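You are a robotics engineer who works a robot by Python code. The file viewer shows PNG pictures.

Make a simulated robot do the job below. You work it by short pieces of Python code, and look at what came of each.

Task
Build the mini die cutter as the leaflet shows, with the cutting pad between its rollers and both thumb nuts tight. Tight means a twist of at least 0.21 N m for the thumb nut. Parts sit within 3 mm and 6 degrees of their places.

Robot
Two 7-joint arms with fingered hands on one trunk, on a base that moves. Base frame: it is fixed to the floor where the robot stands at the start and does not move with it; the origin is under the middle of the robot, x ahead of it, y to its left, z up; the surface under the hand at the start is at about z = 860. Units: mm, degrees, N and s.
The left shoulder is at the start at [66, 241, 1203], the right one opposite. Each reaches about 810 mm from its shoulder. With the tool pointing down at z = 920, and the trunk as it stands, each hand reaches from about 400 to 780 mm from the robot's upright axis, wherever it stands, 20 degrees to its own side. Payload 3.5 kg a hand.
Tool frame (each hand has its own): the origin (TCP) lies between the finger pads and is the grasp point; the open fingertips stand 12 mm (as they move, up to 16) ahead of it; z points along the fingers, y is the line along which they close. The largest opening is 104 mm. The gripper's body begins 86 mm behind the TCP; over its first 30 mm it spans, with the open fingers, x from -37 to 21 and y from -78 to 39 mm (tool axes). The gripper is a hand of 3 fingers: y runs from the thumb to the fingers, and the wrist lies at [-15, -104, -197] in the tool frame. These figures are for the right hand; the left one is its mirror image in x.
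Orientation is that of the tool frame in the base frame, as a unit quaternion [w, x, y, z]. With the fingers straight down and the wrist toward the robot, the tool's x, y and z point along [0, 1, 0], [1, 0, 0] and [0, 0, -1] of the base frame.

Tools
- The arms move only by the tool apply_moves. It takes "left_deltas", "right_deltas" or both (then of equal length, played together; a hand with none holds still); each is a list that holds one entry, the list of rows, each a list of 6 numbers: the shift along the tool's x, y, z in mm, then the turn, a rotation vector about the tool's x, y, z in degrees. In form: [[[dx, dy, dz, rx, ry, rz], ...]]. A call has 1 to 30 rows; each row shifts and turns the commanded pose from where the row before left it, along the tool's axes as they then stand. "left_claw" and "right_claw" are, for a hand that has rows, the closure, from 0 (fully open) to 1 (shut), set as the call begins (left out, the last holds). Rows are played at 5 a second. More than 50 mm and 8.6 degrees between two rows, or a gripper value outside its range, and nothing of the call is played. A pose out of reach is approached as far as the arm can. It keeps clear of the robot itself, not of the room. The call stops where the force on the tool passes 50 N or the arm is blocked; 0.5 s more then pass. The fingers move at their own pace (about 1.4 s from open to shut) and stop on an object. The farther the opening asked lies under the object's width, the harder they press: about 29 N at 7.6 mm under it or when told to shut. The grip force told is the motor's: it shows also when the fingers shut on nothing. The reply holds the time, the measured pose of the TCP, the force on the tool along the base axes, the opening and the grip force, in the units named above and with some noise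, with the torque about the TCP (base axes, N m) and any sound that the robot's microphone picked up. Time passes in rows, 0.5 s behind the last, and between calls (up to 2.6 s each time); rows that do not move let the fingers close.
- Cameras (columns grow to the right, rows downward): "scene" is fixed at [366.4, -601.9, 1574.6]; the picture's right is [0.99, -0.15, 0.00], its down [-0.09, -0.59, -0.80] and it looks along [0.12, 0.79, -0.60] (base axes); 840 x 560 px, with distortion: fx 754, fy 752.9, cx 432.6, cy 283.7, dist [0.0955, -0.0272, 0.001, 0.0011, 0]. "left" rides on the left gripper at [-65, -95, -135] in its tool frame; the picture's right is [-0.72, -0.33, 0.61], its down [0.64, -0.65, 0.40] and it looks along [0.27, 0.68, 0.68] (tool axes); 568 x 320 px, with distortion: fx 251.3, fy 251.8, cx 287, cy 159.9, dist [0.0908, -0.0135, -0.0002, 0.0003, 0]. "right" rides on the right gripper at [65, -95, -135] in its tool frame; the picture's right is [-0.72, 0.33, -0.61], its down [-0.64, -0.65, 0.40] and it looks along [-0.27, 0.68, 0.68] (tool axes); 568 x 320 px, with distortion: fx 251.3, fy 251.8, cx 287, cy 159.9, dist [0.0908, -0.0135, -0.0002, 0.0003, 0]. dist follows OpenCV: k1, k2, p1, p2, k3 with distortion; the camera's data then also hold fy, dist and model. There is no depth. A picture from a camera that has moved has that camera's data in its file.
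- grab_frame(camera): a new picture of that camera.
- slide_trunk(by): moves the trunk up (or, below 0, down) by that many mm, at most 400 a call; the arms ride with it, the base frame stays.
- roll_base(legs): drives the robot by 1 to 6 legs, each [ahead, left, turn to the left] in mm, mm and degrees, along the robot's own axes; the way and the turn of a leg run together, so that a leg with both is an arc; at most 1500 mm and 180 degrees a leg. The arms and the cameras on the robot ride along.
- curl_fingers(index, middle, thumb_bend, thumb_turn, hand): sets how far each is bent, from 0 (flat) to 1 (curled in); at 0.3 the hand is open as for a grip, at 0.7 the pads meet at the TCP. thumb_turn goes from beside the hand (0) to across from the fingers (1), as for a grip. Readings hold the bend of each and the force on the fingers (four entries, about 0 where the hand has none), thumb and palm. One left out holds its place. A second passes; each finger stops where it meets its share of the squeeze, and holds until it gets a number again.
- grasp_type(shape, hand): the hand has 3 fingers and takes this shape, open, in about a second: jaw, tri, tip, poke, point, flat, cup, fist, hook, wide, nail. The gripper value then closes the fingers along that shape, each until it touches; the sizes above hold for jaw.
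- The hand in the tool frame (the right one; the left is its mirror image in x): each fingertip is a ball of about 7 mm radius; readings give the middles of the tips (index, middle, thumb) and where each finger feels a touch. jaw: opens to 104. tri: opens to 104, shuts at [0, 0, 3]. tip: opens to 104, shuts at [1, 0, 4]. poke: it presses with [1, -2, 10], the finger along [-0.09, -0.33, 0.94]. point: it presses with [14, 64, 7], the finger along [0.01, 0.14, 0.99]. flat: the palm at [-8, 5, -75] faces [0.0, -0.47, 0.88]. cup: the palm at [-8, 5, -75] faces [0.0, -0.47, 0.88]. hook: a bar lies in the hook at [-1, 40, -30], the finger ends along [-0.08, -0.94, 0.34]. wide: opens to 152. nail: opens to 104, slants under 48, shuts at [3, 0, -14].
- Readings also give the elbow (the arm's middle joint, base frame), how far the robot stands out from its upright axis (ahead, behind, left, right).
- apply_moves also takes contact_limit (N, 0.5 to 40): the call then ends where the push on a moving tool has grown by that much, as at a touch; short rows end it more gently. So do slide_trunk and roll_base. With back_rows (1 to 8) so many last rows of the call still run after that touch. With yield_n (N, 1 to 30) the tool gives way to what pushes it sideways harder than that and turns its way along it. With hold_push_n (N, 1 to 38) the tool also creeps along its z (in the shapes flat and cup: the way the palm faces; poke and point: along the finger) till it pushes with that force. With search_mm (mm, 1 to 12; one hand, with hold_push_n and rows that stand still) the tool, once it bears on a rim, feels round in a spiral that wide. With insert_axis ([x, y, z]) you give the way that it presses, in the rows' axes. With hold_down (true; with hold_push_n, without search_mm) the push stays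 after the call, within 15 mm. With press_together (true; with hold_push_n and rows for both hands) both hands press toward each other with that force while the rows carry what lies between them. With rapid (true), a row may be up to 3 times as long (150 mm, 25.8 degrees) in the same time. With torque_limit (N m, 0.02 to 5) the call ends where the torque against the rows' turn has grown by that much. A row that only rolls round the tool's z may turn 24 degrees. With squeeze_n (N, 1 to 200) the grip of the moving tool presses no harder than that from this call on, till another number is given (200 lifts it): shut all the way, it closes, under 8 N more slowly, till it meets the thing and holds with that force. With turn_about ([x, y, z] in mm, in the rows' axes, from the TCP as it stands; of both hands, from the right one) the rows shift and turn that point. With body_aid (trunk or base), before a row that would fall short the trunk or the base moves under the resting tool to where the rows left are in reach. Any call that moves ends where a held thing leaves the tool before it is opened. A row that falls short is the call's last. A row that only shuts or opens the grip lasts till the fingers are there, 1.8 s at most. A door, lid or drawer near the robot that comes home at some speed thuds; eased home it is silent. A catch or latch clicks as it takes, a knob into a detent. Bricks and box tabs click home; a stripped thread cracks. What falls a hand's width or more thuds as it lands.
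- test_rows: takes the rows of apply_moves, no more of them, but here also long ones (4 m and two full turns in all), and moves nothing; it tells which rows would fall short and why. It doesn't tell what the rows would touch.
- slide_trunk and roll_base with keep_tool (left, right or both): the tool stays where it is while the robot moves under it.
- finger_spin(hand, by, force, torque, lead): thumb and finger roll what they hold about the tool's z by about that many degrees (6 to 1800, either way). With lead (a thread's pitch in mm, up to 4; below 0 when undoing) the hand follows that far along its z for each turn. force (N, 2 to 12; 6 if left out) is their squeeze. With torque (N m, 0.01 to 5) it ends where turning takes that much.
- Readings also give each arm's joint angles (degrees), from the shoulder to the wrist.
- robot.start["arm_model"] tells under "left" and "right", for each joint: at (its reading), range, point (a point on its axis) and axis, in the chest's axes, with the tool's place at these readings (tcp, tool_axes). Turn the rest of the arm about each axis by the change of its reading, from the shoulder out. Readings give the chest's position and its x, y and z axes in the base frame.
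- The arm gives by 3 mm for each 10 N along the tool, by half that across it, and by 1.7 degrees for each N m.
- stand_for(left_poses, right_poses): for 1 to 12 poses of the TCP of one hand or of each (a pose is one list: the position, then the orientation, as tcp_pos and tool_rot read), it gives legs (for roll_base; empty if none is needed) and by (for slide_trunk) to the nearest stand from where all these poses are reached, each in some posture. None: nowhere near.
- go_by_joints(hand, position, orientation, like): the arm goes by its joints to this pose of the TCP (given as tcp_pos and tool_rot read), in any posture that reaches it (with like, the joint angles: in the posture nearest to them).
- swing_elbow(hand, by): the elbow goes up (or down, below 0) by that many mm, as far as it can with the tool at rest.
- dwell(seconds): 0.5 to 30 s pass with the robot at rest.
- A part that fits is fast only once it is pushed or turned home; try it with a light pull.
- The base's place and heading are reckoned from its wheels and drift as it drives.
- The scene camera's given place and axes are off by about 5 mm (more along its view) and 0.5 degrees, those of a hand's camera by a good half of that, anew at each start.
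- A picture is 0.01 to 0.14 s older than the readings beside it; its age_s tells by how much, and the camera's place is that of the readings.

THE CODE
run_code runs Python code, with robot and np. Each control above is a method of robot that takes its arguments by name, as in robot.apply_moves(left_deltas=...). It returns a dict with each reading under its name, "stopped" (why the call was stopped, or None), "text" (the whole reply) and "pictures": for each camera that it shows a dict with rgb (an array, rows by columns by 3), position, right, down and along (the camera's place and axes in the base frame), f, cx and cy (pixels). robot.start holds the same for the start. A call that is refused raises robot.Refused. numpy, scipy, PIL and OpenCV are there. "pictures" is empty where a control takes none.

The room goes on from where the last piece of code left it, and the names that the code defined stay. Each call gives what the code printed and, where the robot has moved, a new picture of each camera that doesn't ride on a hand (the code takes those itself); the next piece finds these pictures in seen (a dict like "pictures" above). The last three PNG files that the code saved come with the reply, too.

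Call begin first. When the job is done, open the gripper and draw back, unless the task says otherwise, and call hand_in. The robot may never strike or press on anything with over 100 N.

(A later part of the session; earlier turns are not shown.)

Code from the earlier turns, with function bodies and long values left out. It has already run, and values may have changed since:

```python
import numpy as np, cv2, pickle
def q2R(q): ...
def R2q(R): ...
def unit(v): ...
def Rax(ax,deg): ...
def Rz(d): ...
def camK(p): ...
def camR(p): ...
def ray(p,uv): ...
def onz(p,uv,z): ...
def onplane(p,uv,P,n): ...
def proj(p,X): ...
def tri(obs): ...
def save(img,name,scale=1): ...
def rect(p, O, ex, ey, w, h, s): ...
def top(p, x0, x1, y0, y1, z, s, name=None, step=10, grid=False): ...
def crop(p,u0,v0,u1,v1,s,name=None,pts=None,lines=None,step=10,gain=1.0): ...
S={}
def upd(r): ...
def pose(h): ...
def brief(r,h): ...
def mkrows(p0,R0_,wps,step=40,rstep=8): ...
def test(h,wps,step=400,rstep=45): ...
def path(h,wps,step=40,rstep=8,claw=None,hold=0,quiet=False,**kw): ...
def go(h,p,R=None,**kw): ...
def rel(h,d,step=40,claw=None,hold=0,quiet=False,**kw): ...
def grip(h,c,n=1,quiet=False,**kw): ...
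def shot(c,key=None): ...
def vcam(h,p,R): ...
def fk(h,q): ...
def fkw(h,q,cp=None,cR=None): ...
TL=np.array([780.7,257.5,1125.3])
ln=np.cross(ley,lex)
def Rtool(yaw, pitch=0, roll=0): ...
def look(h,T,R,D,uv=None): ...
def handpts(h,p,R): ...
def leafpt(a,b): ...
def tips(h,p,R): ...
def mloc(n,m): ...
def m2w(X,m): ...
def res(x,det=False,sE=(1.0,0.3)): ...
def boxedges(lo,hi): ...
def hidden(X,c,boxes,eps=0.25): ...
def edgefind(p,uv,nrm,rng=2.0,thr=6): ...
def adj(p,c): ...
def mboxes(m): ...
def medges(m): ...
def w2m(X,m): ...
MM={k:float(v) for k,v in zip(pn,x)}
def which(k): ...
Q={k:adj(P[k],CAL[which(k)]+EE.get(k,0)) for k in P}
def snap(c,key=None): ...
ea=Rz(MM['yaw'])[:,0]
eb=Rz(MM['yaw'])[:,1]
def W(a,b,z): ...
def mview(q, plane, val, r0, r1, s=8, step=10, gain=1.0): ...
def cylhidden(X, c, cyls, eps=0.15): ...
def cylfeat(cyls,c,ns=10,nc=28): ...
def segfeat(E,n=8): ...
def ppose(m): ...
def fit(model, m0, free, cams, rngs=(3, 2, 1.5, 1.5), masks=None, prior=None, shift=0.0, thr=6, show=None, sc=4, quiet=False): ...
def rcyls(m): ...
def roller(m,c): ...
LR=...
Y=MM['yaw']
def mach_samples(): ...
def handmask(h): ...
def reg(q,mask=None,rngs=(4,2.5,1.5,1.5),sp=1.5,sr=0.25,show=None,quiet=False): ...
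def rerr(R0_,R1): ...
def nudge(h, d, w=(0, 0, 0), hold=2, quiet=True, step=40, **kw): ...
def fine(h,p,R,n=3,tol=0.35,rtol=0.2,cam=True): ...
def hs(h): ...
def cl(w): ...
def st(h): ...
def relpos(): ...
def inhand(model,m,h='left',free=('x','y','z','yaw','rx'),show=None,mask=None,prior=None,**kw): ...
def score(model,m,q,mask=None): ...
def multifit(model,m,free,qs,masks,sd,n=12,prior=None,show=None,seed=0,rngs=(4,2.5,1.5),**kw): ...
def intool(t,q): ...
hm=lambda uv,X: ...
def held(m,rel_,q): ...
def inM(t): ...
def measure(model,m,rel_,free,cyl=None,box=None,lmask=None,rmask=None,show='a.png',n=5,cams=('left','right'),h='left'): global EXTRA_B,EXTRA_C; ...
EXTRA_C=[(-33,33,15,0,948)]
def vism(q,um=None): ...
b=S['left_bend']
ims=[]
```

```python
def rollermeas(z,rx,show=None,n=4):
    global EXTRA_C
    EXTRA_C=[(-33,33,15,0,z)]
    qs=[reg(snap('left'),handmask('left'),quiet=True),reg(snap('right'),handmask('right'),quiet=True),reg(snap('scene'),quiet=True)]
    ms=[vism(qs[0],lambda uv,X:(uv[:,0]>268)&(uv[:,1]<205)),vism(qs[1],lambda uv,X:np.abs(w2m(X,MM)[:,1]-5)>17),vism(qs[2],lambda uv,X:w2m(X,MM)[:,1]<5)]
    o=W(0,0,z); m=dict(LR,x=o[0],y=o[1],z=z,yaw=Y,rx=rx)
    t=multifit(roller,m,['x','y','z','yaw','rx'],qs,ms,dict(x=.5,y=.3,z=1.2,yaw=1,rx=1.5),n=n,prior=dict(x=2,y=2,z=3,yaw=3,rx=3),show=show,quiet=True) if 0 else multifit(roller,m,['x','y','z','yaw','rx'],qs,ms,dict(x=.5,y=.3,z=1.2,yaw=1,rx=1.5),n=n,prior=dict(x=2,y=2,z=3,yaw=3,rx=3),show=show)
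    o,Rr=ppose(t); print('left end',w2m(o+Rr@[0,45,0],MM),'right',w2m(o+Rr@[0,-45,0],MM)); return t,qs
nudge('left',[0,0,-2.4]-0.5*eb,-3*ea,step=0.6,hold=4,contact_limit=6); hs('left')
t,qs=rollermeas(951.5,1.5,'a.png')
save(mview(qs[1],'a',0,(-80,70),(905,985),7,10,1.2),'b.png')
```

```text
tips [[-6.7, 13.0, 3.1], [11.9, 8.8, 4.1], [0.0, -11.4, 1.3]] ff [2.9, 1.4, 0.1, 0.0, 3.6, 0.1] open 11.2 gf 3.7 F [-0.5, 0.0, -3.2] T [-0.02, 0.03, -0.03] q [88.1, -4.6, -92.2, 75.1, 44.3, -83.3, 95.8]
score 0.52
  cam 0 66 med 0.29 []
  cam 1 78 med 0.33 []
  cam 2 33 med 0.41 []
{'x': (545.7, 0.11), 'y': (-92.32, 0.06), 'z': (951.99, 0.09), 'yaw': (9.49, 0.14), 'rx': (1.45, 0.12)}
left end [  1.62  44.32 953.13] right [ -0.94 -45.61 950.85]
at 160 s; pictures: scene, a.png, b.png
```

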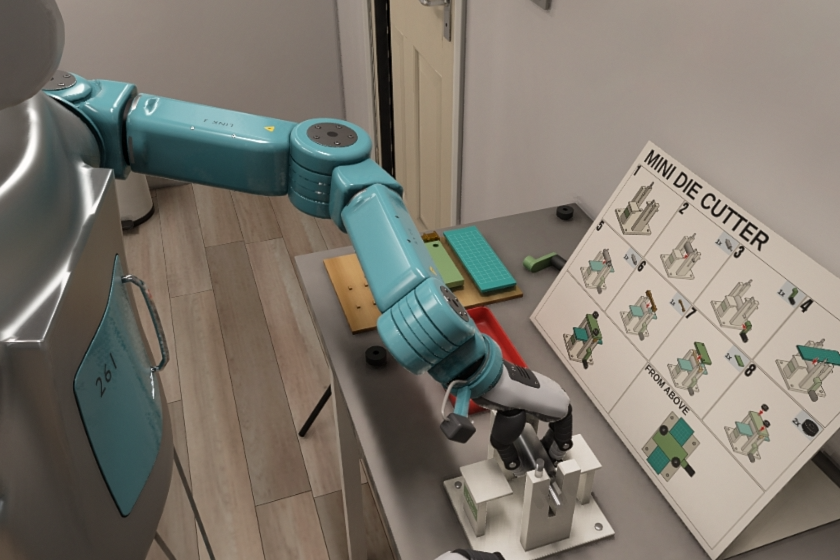

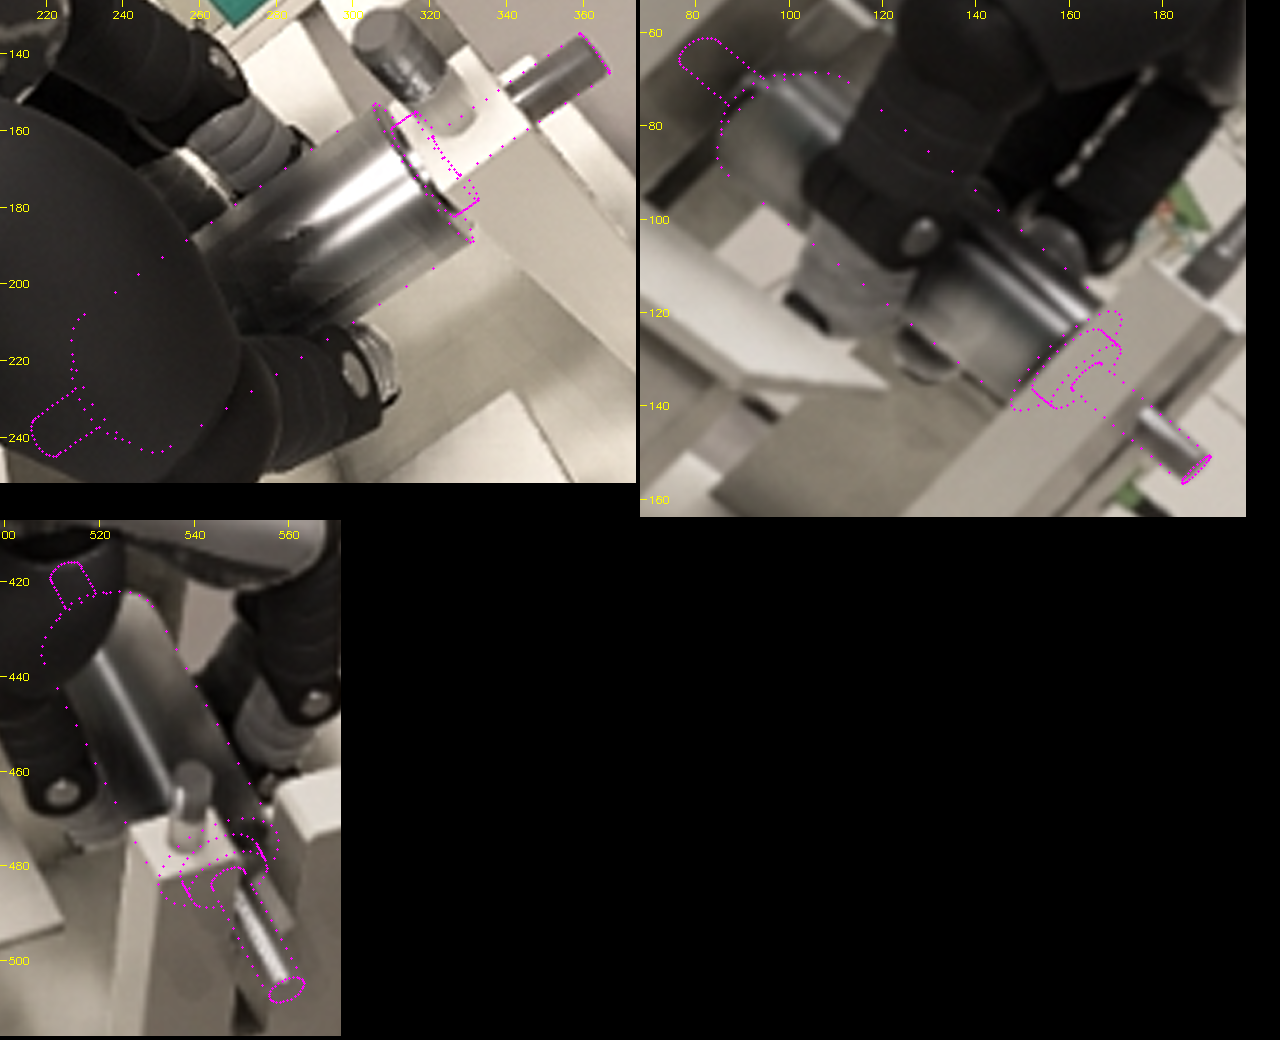

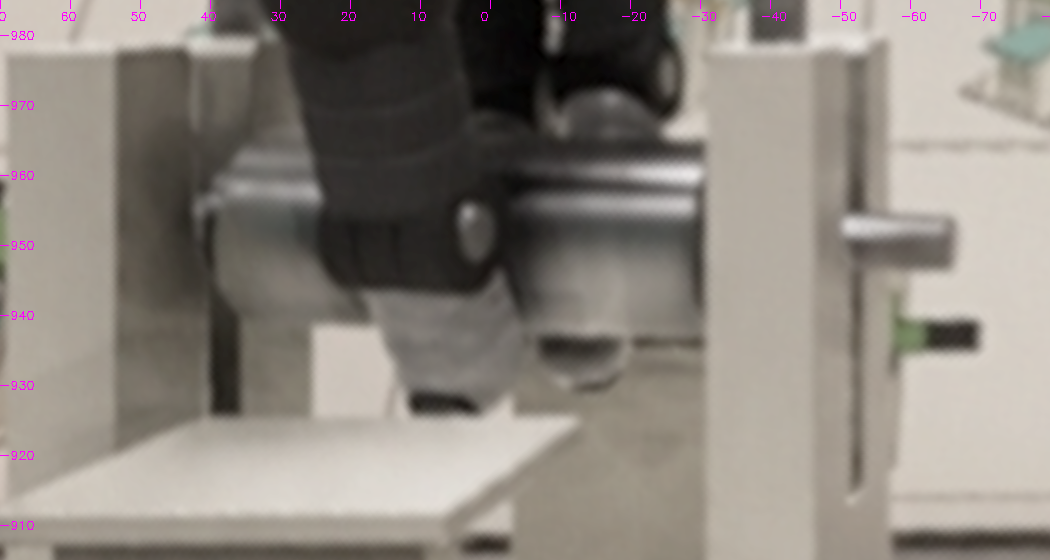

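```python
nudge('left',-0.4*ea+0.3*eb,[0,0,2.2],rstep=0.7,hold=3); hs('left')
t,qs=rollermeas(952,1.5,n=2)
nudge('left',[0,0,-4],step=0.6,hold=4,contact_limit=2.5); hs('left')
t,qs=rollermeas(948,1.5,'a.png',n=3)
save(mview(qs[1],'a',0,(-80,70),(905,985),7,10,1.2),'b.png')
```

```text
tips [[-6.7, 13.0, 3.1], [11.9, 8.8, 4.1], [0.0, -11.4, 1.3]] ff [3.1, 1.3, 0.1, 0.0, 3.7, 0.0] open 11.2 gf 4.1 F [-0.4, 0.4, -3.1] T [-0.01, 0.03, 0.01] q [87.9, -5.1, -91.9, 74.7, 44.1, -84.6, 97.5]
score 0.51
  cam 0 68 med 0.36 []
  cam 1 79 med 0.47 []
  cam 2 41 med 0.37 []
{'x': (544.87, 0.13), 'y': (-91.89, 0.06), 'z': (951.69, 0.11), 'yaw': (11.45, 0.17), 'rx': (1.1, 0.15)}
left end [ -0.65  44.93 952.56] right [ -0.12 -45.05 950.82]
  tips [[-6.7, 13.0, 3.1], [11.9, 8.8, 4.1], [0.0, -11.4, 1.3]] ff [2.9, 1.2, 0.0, 0.0, 3.5, 0.1] open 11.2 gf 3.9 F [-0.8, -0.3, -3.7] T [0.01, 0.01, 0.0] q [87.4, -5.0, -92.1, 74.5, 43.7, -84.3, 97.6]
score 0.5
  cam 0 63 med 0.24 []
  cam 1 82 med 0.48 []
  cam 2 36 med 0.42 []
{'x': (545.41, 0.12), 'y': (-91.41, 0.06), 'z': (947.56, 0.11), 'yaw': (11.04, 0.16), 'rx': (1.34, 0.13)}
left end [  0.29  45.29 948.61] right [  0.16 -44.68 946.51]
at 164 s; pictures: scene, a.png, b.png
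```

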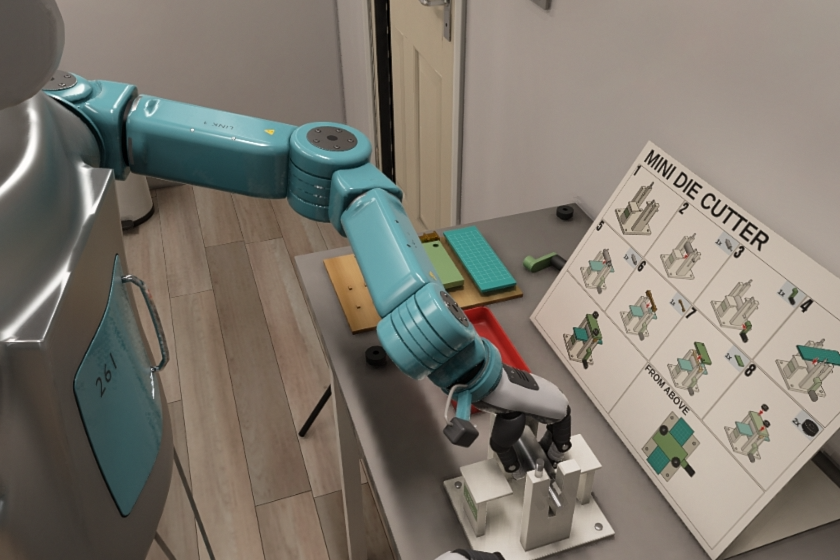

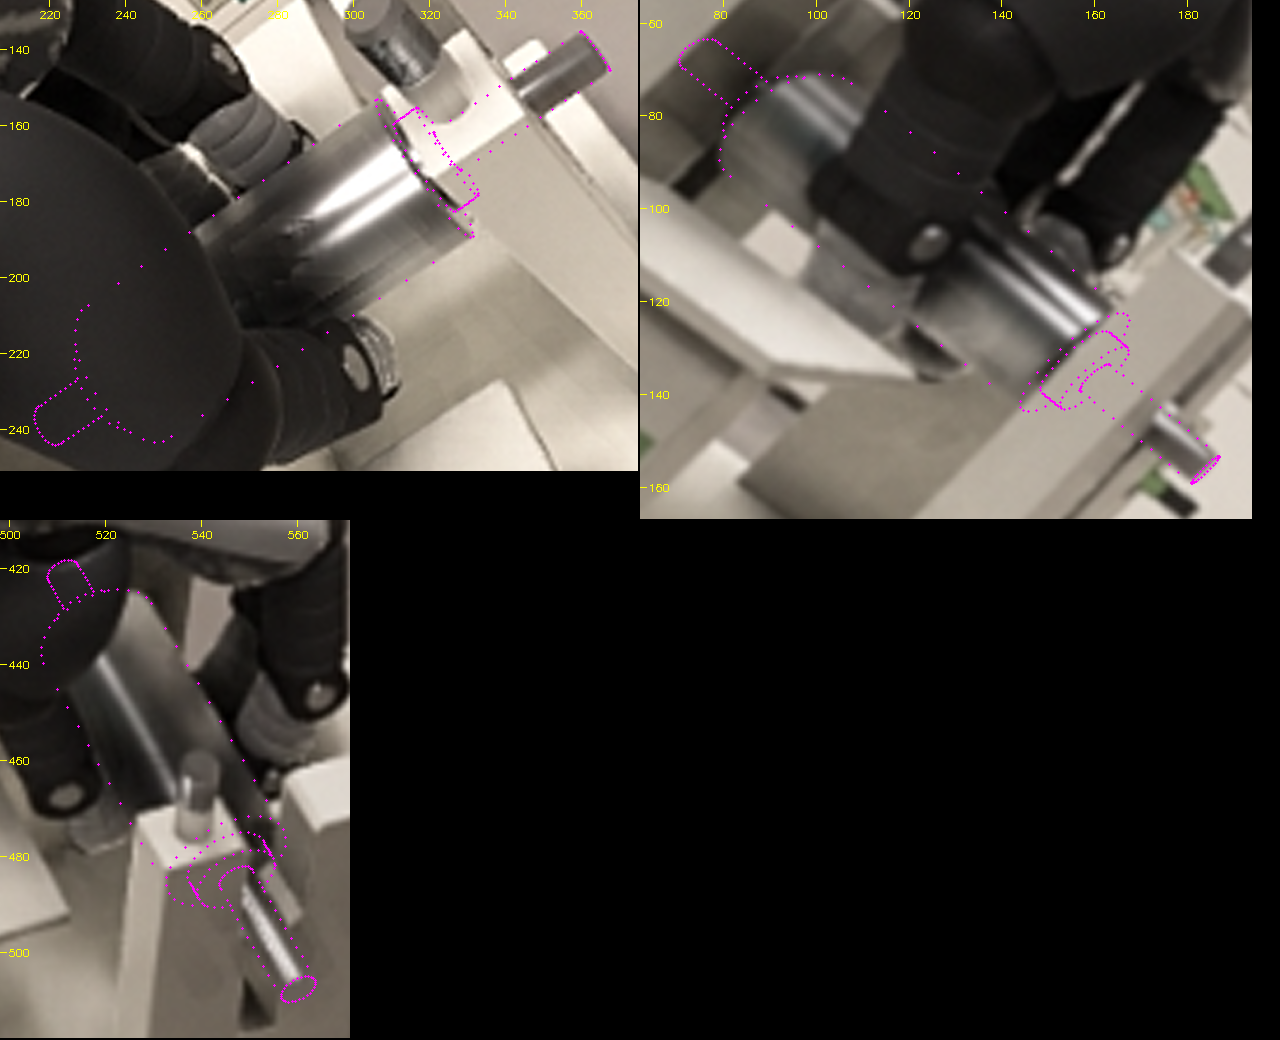

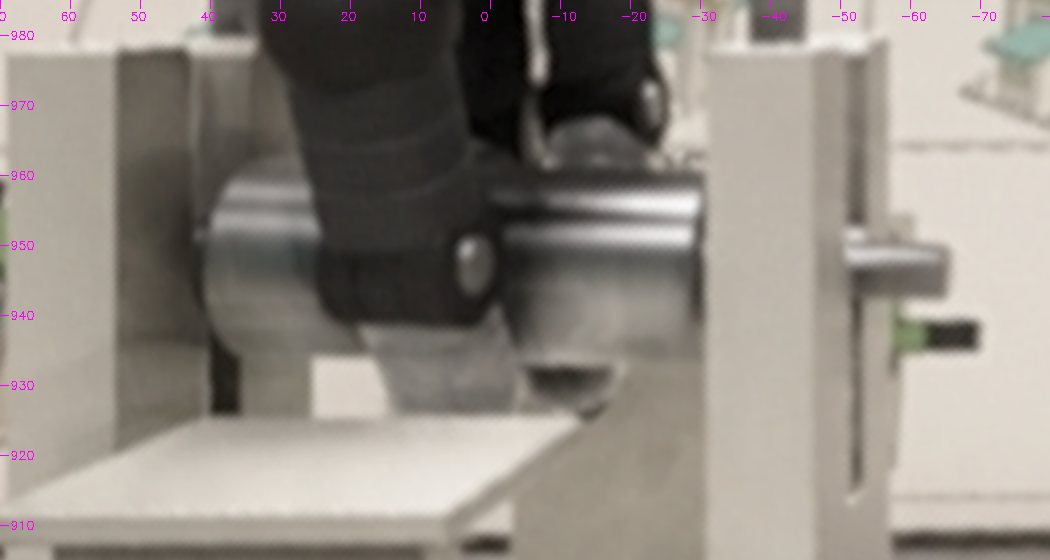

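```python
def sounds(): return [l for l in S['text'].split('\n') if not(l.startswith('left') or l.startswith('right') or l.split(':')[0] in('t','trunk travel left (down, up)','robot x, y, heading','stands out','chest position','chest axes'))]
ims=[]
for w in (20,24):
    grip('left',cl(w),n=5,quiet=True); print(w); hs('left'); print('  ',S.get('left_touch'),sounds())
    ims.append(mview(reg(snap('right'),handmask('right'),quiet=True),'a',0,(-80,70),(900,980),6,10,1.2))
save(np.vstack(ims),'b.png')
```

```text
20
  tips [[-6.9, 17.0, 4.2], [10.9, 12.1, 4.3], [1.4, -15.1, 0.6]] ff [1.6, 1.7, 0.0, 0.0, 2.4, 0.0] open 20.2 gf 0.0 F [-0.1, -0.2, -3.3] T [0.0, -0.02, 0.0] q [87.4, -5.0, -92.1, 74.5, 43.7, -84.3, 97.6]
   [[-6.2, 13.1, -0.9], [10.2, 9.3, -0.6], [-0.4, -9.9, -2.7]] []
24
  tips [[-6.2, 18.9, 2.3], [12.3, 14.7, 3.8], [0.1, -15.4, 1.2]] ff [0.8, 3.1, 0.0, 0.1, 1.1, 0.0] open 24.0 gf 0.0 F [-0.5, 0.4, -1.7] T [0.0, -0.01, 0.01] q [87.5, -5.0, -92.1, 74.5, 43.7, -84.3, 97.6]
   [[-6.8, 13.8, 1.5], [11.0, 9.8, 0.1], [-1.8, -11.4, -2.3]] []
at 168 s; pictures: scene, b.png
```

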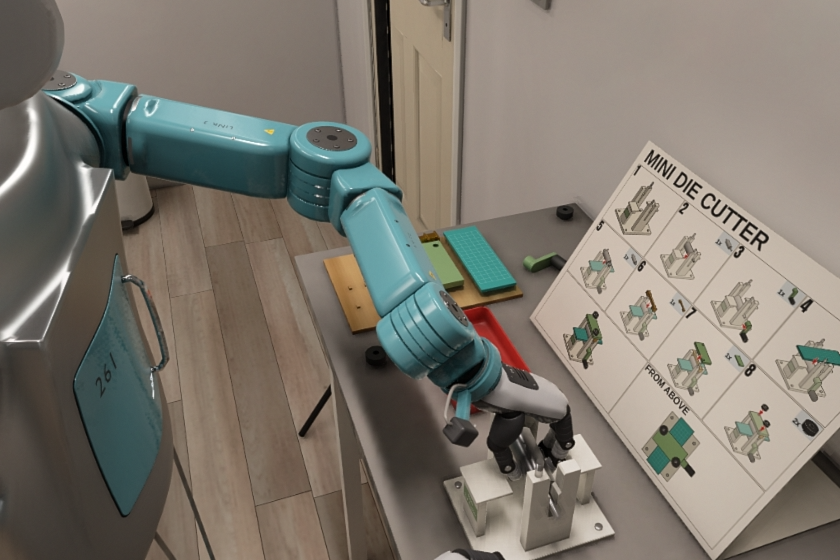

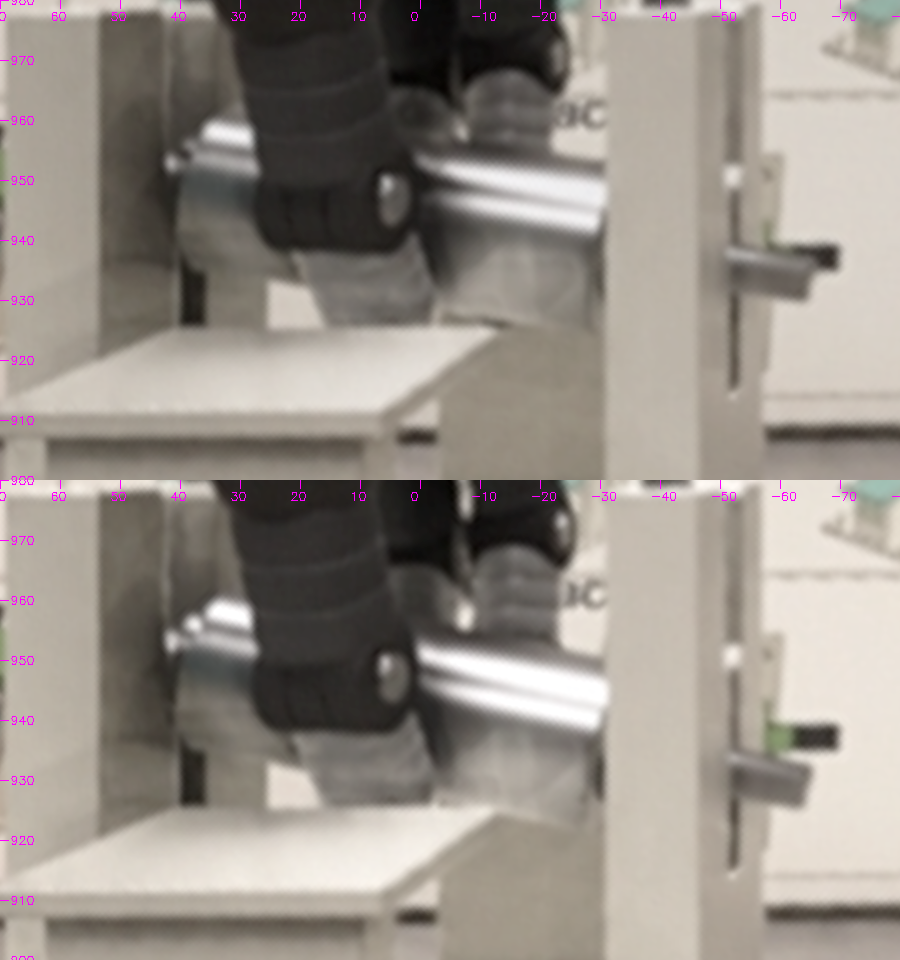

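```python
print(S['left_bend']); b=list(S['left_bend'])
nudge('left',[0,0,3],step=0.6,hold=3,contact_limit=10); hs('left')
ims=[mview(reg(snap('right'),handmask('right'),quiet=True),'a',0,(-80,70),(900,980),6,10,1.2)]
r=upd(robot.curl_fingers(hand='left',middle=b[1]-0.04)); print(S['left_bend']); hs('left'); print(S.get('left_touch'),sounds())
ims.append(mview(reg(snap('right'),handmask('right'),quiet=True),'a',0,(-80,70),(900,980),6,10,1.2))
save(np.vstack(ims),'b.png')
```

```text
[0.61, 0.65, 0.6, 1.0]
  tips [[-6.0, 18.9, 4.0], [12.3, 14.7, 3.8], [0.6, -16.4, 2.3]] ff [2.4, 1.6, 0.0, 0.1, 2.6, 0.0] open 21.3 gf 0.1 F [1.2, 0.1, -3.2] T [-0.01, 0.01, 0.02] q [87.7, -4.8, -91.8, 74.9, 43.9, -84.6, 97.5]
[0.61, 0.62, 0.6, 1.0]
  tips [[-6.0, 18.9, 4.0], [10.9, 16.9, 3.6], [0.3, -16.6, 2.3]] ff [2.4, 1.6, 0.0, 0.0, 2.5, 0.0] open 21.4 gf 3.5 F [1.2, 0.7, 0.9] T [0.0, 0.02, -0.02] q [87.7, -4.8, -91.8, 74.9, 43.9, -84.6, 97.5]
[[-7.1, 14.4, 1.7], [9.7, 12.5, 0.7], [-0.2, -10.7, -1.4]] []
at 171 s; pictures: scene, b.png
```

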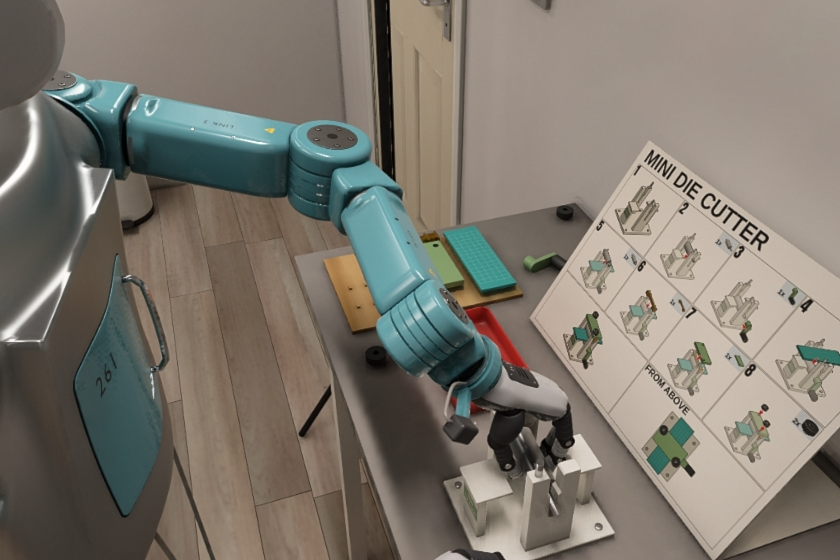

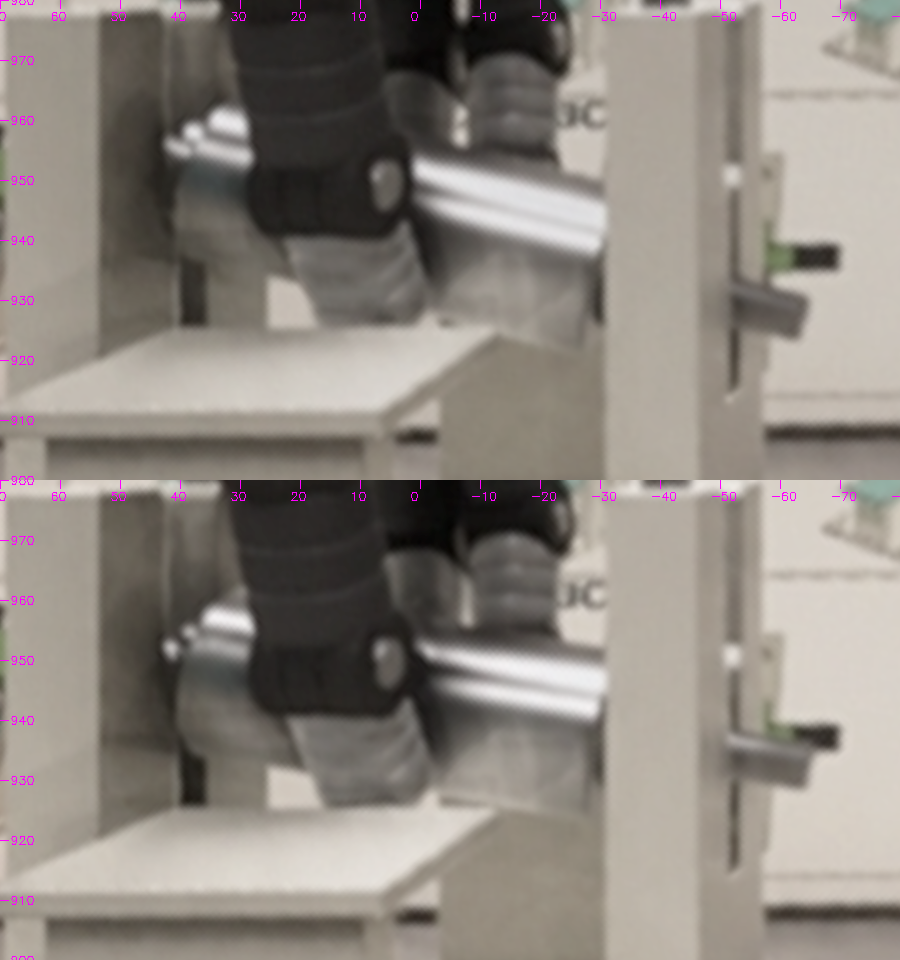

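```python
ims=[]
def rv(): ims.append(mview(reg(snap('right'),handmask('right'),quiet=True),'a',0,(-80,70),(895,970),5,10,1.2))
r=upd(robot.curl_fingers(hand='left',middle=0.595)); upd(robot.dwell(seconds=0.6)); print(S['left_bend']); hs('left'); print(S.get('left_touch'),sounds()); rv()
r=upd(robot.curl_fingers(hand='left',index=0.595,middle=0.585,thumb_bend=0.58)); print(sounds()); upd(robot.dwell(seconds=0.6)); print(S['left_bend']); hs('left'); print(S.get('left_touch'),sounds()); rv()
save(np.vstack(ims),'b.png')
```

```text
[0.6, 0.58, 0.6, 1.0]
  tips [[-6.4, 20.9, 3.2], [9.2, 22.2, 4.9], [0.0, -15.9, 1.0]] ff [3.6, 5.6, 0.1, 0.1, 1.9, 0.0] open 22.3 gf 5.7 F [-1.2, 0.5, 2.3] T [0.1, -0.16, 0.1] q [87.7, -4.9, -91.9, 75.1, 43.6, -84.9, 97.8]
[[-7.2, 15.4, 1.4], [9.8, 35.3, 2.8], [0.0, -10.3, -0.4]] []
[]
[0.59, 0.56, 0.51, 1.0]
  tips [[-4.6, 22.1, 4.4], [12.9, 24.3, 2.8], [0.3, -21.2, -1.6]] ff [0.0, 3.3, 0.0, 0.0, 2.8, 0.0] open 28.0 gf 2.1 F [-0.6, -0.3, 4.6] T [0.07, -0.01, 0.07] q [87.7, -4.9, -91.8, 75.1, 43.8, -84.9, 97.7]
[None, [13.5, 36.3, 4.6], [-0.2, -26.5, 5.2]] []
at 175 s; pictures: scene, b.png
```

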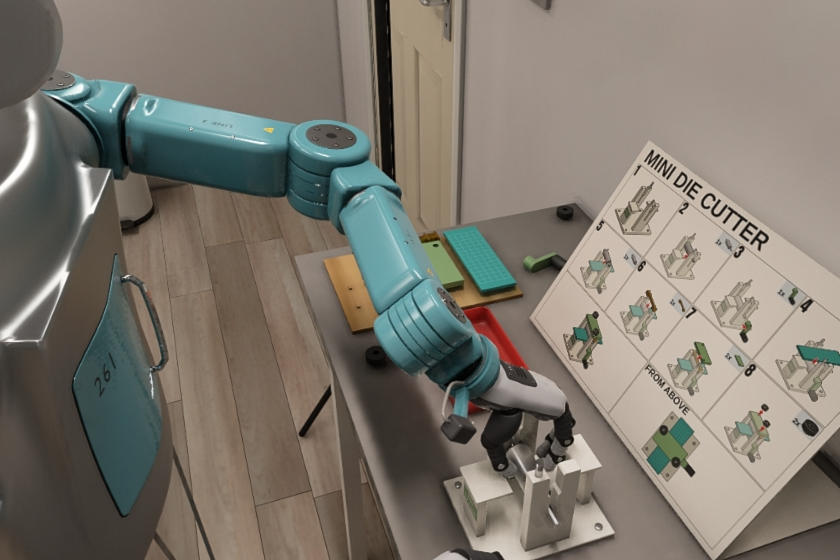

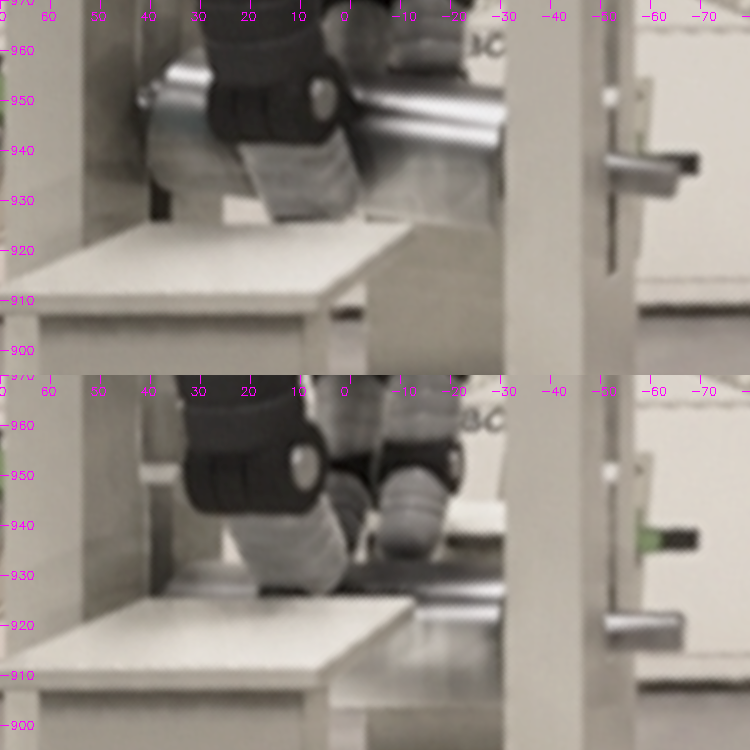

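```python
nudge('left',[0,0,20],step=4,hold=0); nudge('left',[0,0,60],step=15,hold=0)
go('left',W(-10,85,1045),Rtool(Y-10),hold=3)
EXTRA_C=[(-33,33,15,0,918)]
qs=[reg(snap('left'),handmask('left')),reg(snap('right'),handmask('right')),reg(snap('scene'))]
o=W(0,0,918); m=dict(LR,x=o[0],y=o[1],z=918,yaw=Y,rx=0)
LRs=multifit(roller,m,['x','y','z','yaw','rx'],qs,[vism(q) for q in qs],dict(x=.5,y=.3,z=1,yaw=.5,rx=.5),n=3,show='a.png'); inM(LRs)
save(qs[0]['rgb'],'b.png',2)
```

```text
left t 176.1 stop: stopped in row 3 (left hand): the held thing left the tool; the commanded pose is now the measured one pos [542.9 -91.4 940.6] y [0.976, 0.219, -0.002] z [0.019, -0.092, -0.996] F [0.1, 1.0, 2.0] T [-0.03, 0.04, 0.0] open 29.6 gf 0.7
   > left joints allow a turn about the tool's z of: [120.0, -40.0]
   > stopped in row 3 (left hand): the held thing left the tool; the commanded pose is now the measured one
left t 178.9 stop: None pos [ 519.4   -9.5 1046.6] y [1.0, 0.023, -0.003] z [-0.003, -0.003, -1.0] F [0.9, 1.1, 1.3] T [-0.05, -0.01, 0.04] open 31.4 gf 0.0
   > left joints allow a turn about the tool's z of: [140.0, -90.0]
reg n 419 med 0.13 [-0.15  0.88 -0.54  0.08  0.11 -0.15] shift at machine (a,b,z) [-0.76  1.42 -0.01]
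reg n 301 med 0.26 [ 1.07  0.55 -0.29 -0.   -0.03  0.08] shift at machine (a,b,z) [-0.43 -1.27  0.17]
reg n 370 med 0.13 [0.26 0.18 0.06 0.   0.03 0.02] shift at machine (a,b,z) [-0.06 -0.02 -0.21]
score 0.59
  cam 0 161 med 0.29 []
  cam 1 72 med 0.34 []
  cam 2 57 med 0.36 []
{'x': (545.2, 0.07), 'y': (-92.41, 0.05), 'z': (918.4, 0.09), 'yaw': (11.24, 0.12), 'rx': (-0.15, 0.14)}
in frame: a -0.17 b -0.63 z 918.40 yaw 0.12 rx -0.15 ry 0.00
at 179 s; pictures: scene, a.png, b.png
```

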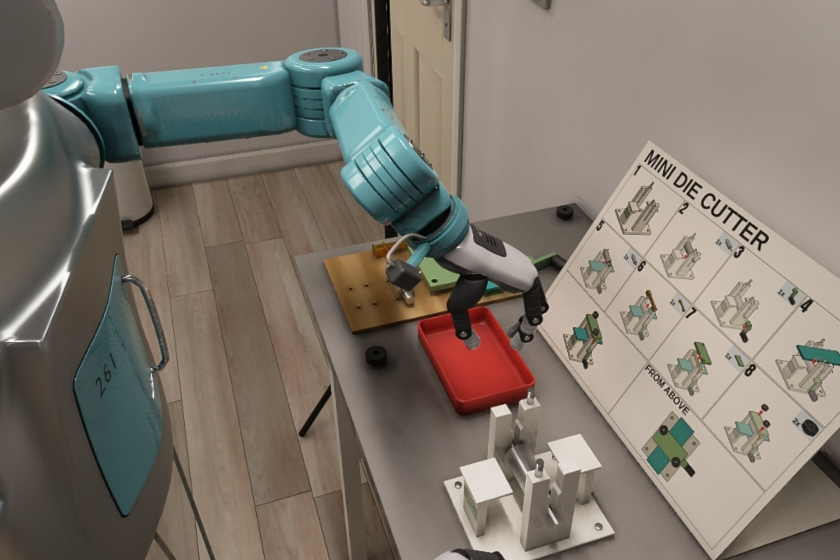

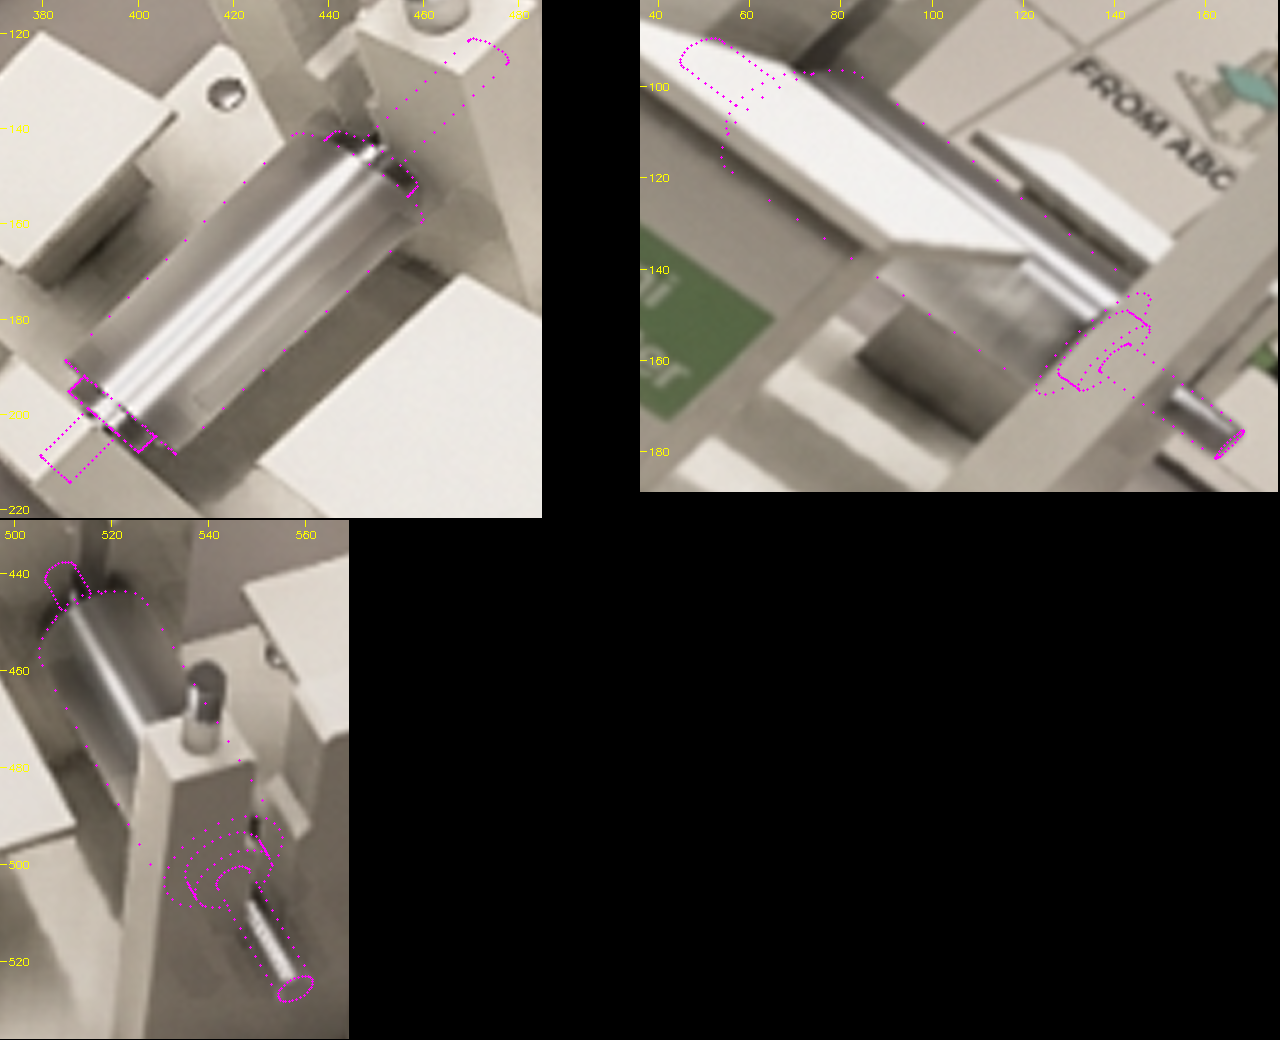

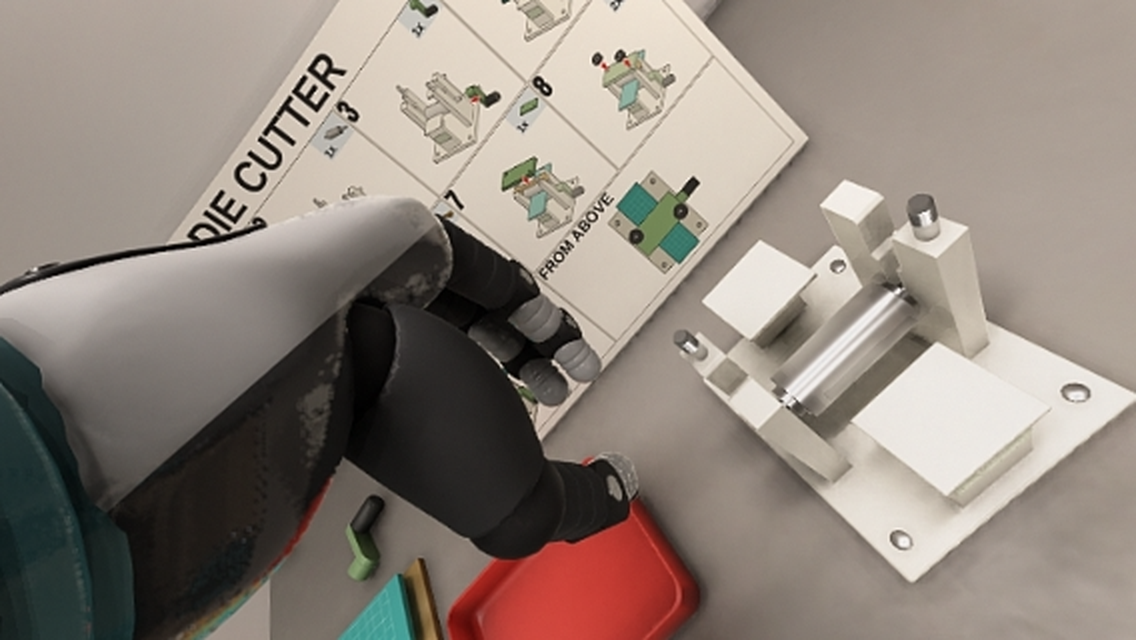

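```python
class Stop(Exception): pass
_path=path
def path(h,wps,step=40,rstep=8,claw=None,hold=0,quiet=False,ok=False,**kw):
    p,R=pose(h); rows=mkrows(p,R,wps,step,rstep)+[[0.]*6]*hold
    while rows:
        a={h+'_deltas':[rows[:30]]}; rows=rows[30:]
        if claw is not None: a[h+'_claw']=claw
        r=upd(robot.apply_moves(**a,**kw)); bad=r['stopped'] or 'out of reach' in r['text']
        if bad: break
    if not quiet or bad: brief(r,h)
    if bad and not ok and not('contact_limit' in kw and 'as much as was asked' in r['text']): raise Stop('move ended early')
    return r
FIX_C=[(c[0]-0.6,c[1]-0.6,c[2],0,918.4) for c in rcyls(LR)]
upd(robot.grasp_type(shape='jaw',hand='left'))
test('left',[(W(42,-100,1040),Rtool(Y)),(W(42,-110,921),Rtool(Y))])
test('left',[((560,200,1080),Rtool(Y)),((640,380,1000),Rtool(Y)),((725,340,920),Rtool(Y)),((725,340,870),Rtool(Y))])
print(robot.stand_for(left_poses=[[725,340,870]+R2q(Rtool(Y)),[725,340,950]+R2q(Rtool(Y))])['text'])
print(robot.stand_for(left_poses=[list(map(float,W(42,-115,921)))+R2q(Rtool(Y)),list(map(float,W(42,-115,1030)))+R2q(Rtool(Y))])['text'])
```

```text
left hand would fall short: row 1, 2 (row 1: joint 2 at its end (1 is at the shoulder); short by 46.0 mm and 2.0 degrees; no clear posture reaches the last pose from here; it does with the base 71.0 mm ahead and -71.0 to the left; with body_aid the robot looks for a place from which the rows are in reach)
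left fingertips at the last pose, as now bent (base frame): [[663.0, -187.0, 916.0], [662.0, -170.0, 916.0], [550.0, -203.0, 918.0]]
every row is in reach
left fingertips at the last pose, as now bent (base frame): [[782.0, 344.0, 867.0], [781.0, 361.0, 867.0], [669.0, 328.0, 869.0]]
legs: [[75.0, 0.0, 0.0]]
by: -100.0
legs: [[75.0, -75.0, 0.0], [0.0, 0.0, -15.0]]
by: 0.0
at 180 s; pictures: scene
```

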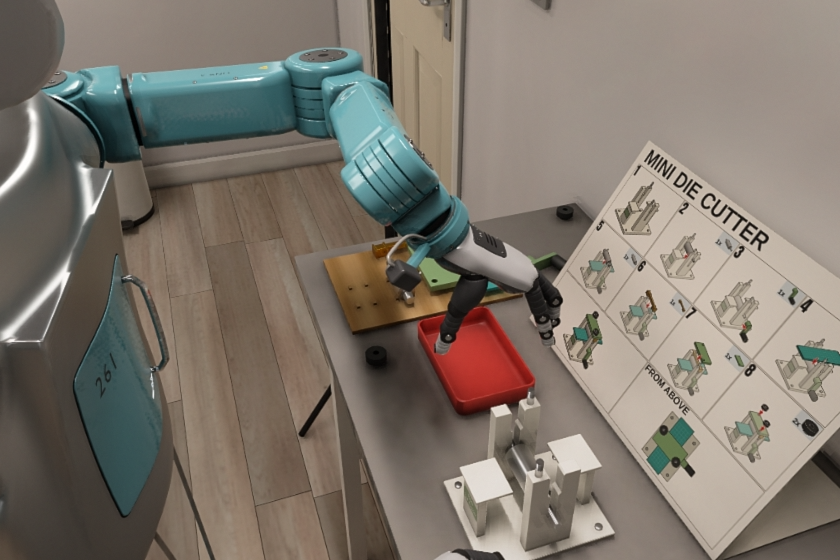

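```python
path('right',[(pose('right')[0]-60*eb+[0,0,40],None),((430,-400,1080),Rtool(0,15))],hold=0)
path('left',[((540,150,1070),Rtool(Y)),((620,380,1030),Rtool(Y))],claw=cl(30))
T=(705,355,868)
views=[('k1',Rtool(Y,0),215,(400,150)),('k2',Rtool(-25,15),225,(400,150)),('k3',Rtool(40,0),215,(390,150))]
wps=[]
for k,R,D,uv in views:
    p=look('left',T,R,D,uv); hp=tips('left',p,R); c=vcam('left',p,R)['position']; print(k,p,hp[:,2].min().round(),'cam',c,((c-TL)@ln).round()); wps.append((p,R))
r=test('left',wps)
```

```text
right t 182.4 stop: None pos [ 430.7 -400.8 1078.9] y [0.968, 0.001, 0.252] z [0.252, 0.006, -0.968] F [-0.3, 0.3, -0.1] T [0.03, 0.03, 0.01] open 9.4 gf 0.1
   > right joints allow a turn about the tool's z of: [0.0, -210.0]
left t 185.3 stop: None pos [ 620.   379.6 1031.3] y [0.983, 0.186, 0.001] z [0.002, -0.001, -1.0] F [-0.7, 0.7, -0.4] T [0.02, 0.05, -0.02] open 29.9 gf 0.1
   > left joints allow a turn about the tool's z of: [70.0, -100.0]
k1 [673.94 429.81 916.54] 902.0 cam [ 593.26  347.71 1051.54] 108.0
k2 [706.88 442.47 917.64] 903.0 cam [ 564.58  437.1  1023.45] 103.0
k3 [641.97 398.93 914.4 ] 899.0 cam [ 610.98  288.07 1049.4 ] 102.0
left hand would fall short: row 2 (row 2: the arm is stretched; short by 5.0 mm and 5.0 degrees; another posture of the arm reaches the last pose; with body_aid the robot looks for a place from which the rows are in reach)
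left fingertips at the last pose, as now bent (base frame): [[663.0, 408.0, 910.0], [652.0, 421.0, 910.0], [625.0, 384.0, 911.0]]
at 185 s; pictures: scene
```

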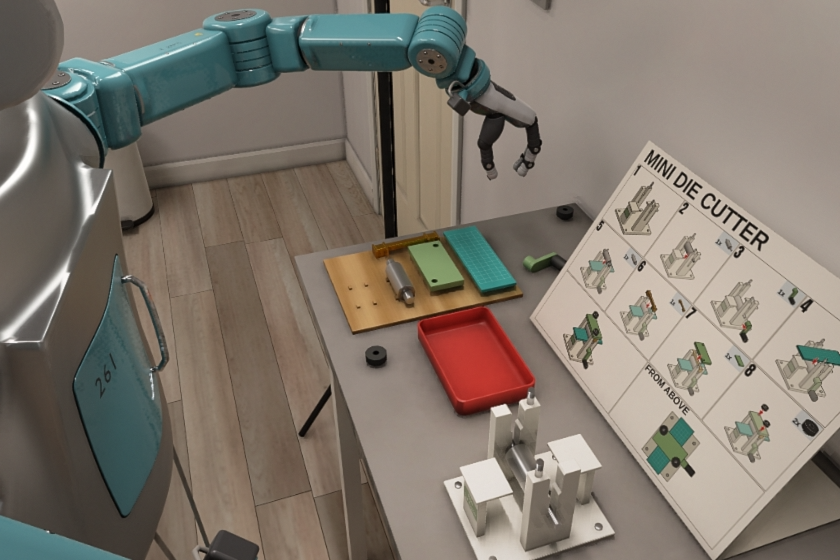

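```python
views=[('k1',Rtool(Y,0),220,(400,150)),('k2',Rtool(-18,20),235,(400,150)),('k3',Rtool(40,0),222,(390,150))]
wps=[(look('left',T,R,D,uv),R) for k,R,D,uv in views]; print([w[0] for w in wps])
r=test('left',wps)
if 'every row' in r['text']:
    for (k,*_),(p,R) in zip(views,wps):
        go('left',p,R,hold=3,quiet=True); snap('left',k)
    snap('scene','s1')
    ims=[]
    for k in ['k1','k2','k3','s1']:
        c=proj(Q[k],T)[0]; r_=60 if k[0]=='k' else 35; ims.append(crop(Q[k],c[0]-r_,c[1]-r_,c[0]+r_,c[1]+r_,300/r_,step=20)[:590,:590])
    save(np.vstack([np.hstack(ims[:2]),np.hstack(ims[2:])]),'a.png')
    print(w2m(T,MM))
    save(np.hstack([mview(Q[k],'z',868,(360,460),(190,290),5,10) for k in ['k1','k2','k3']]),'b.png')
```

```text
[array([671.35, 429.64, 920.81]), array([685.03, 446.38, 920.63]), array([638.91, 396.75, 920.3 ])]
every row is in reach
left fingertips at the last pose, as now bent (base frame): [[660.0, 406.0, 916.0], [649.0, 419.0, 916.0], [622.0, 382.0, 916.0]]
[242.9  407.57 868.  ]
at 191 s; pictures: scene, a.png, b.png
```

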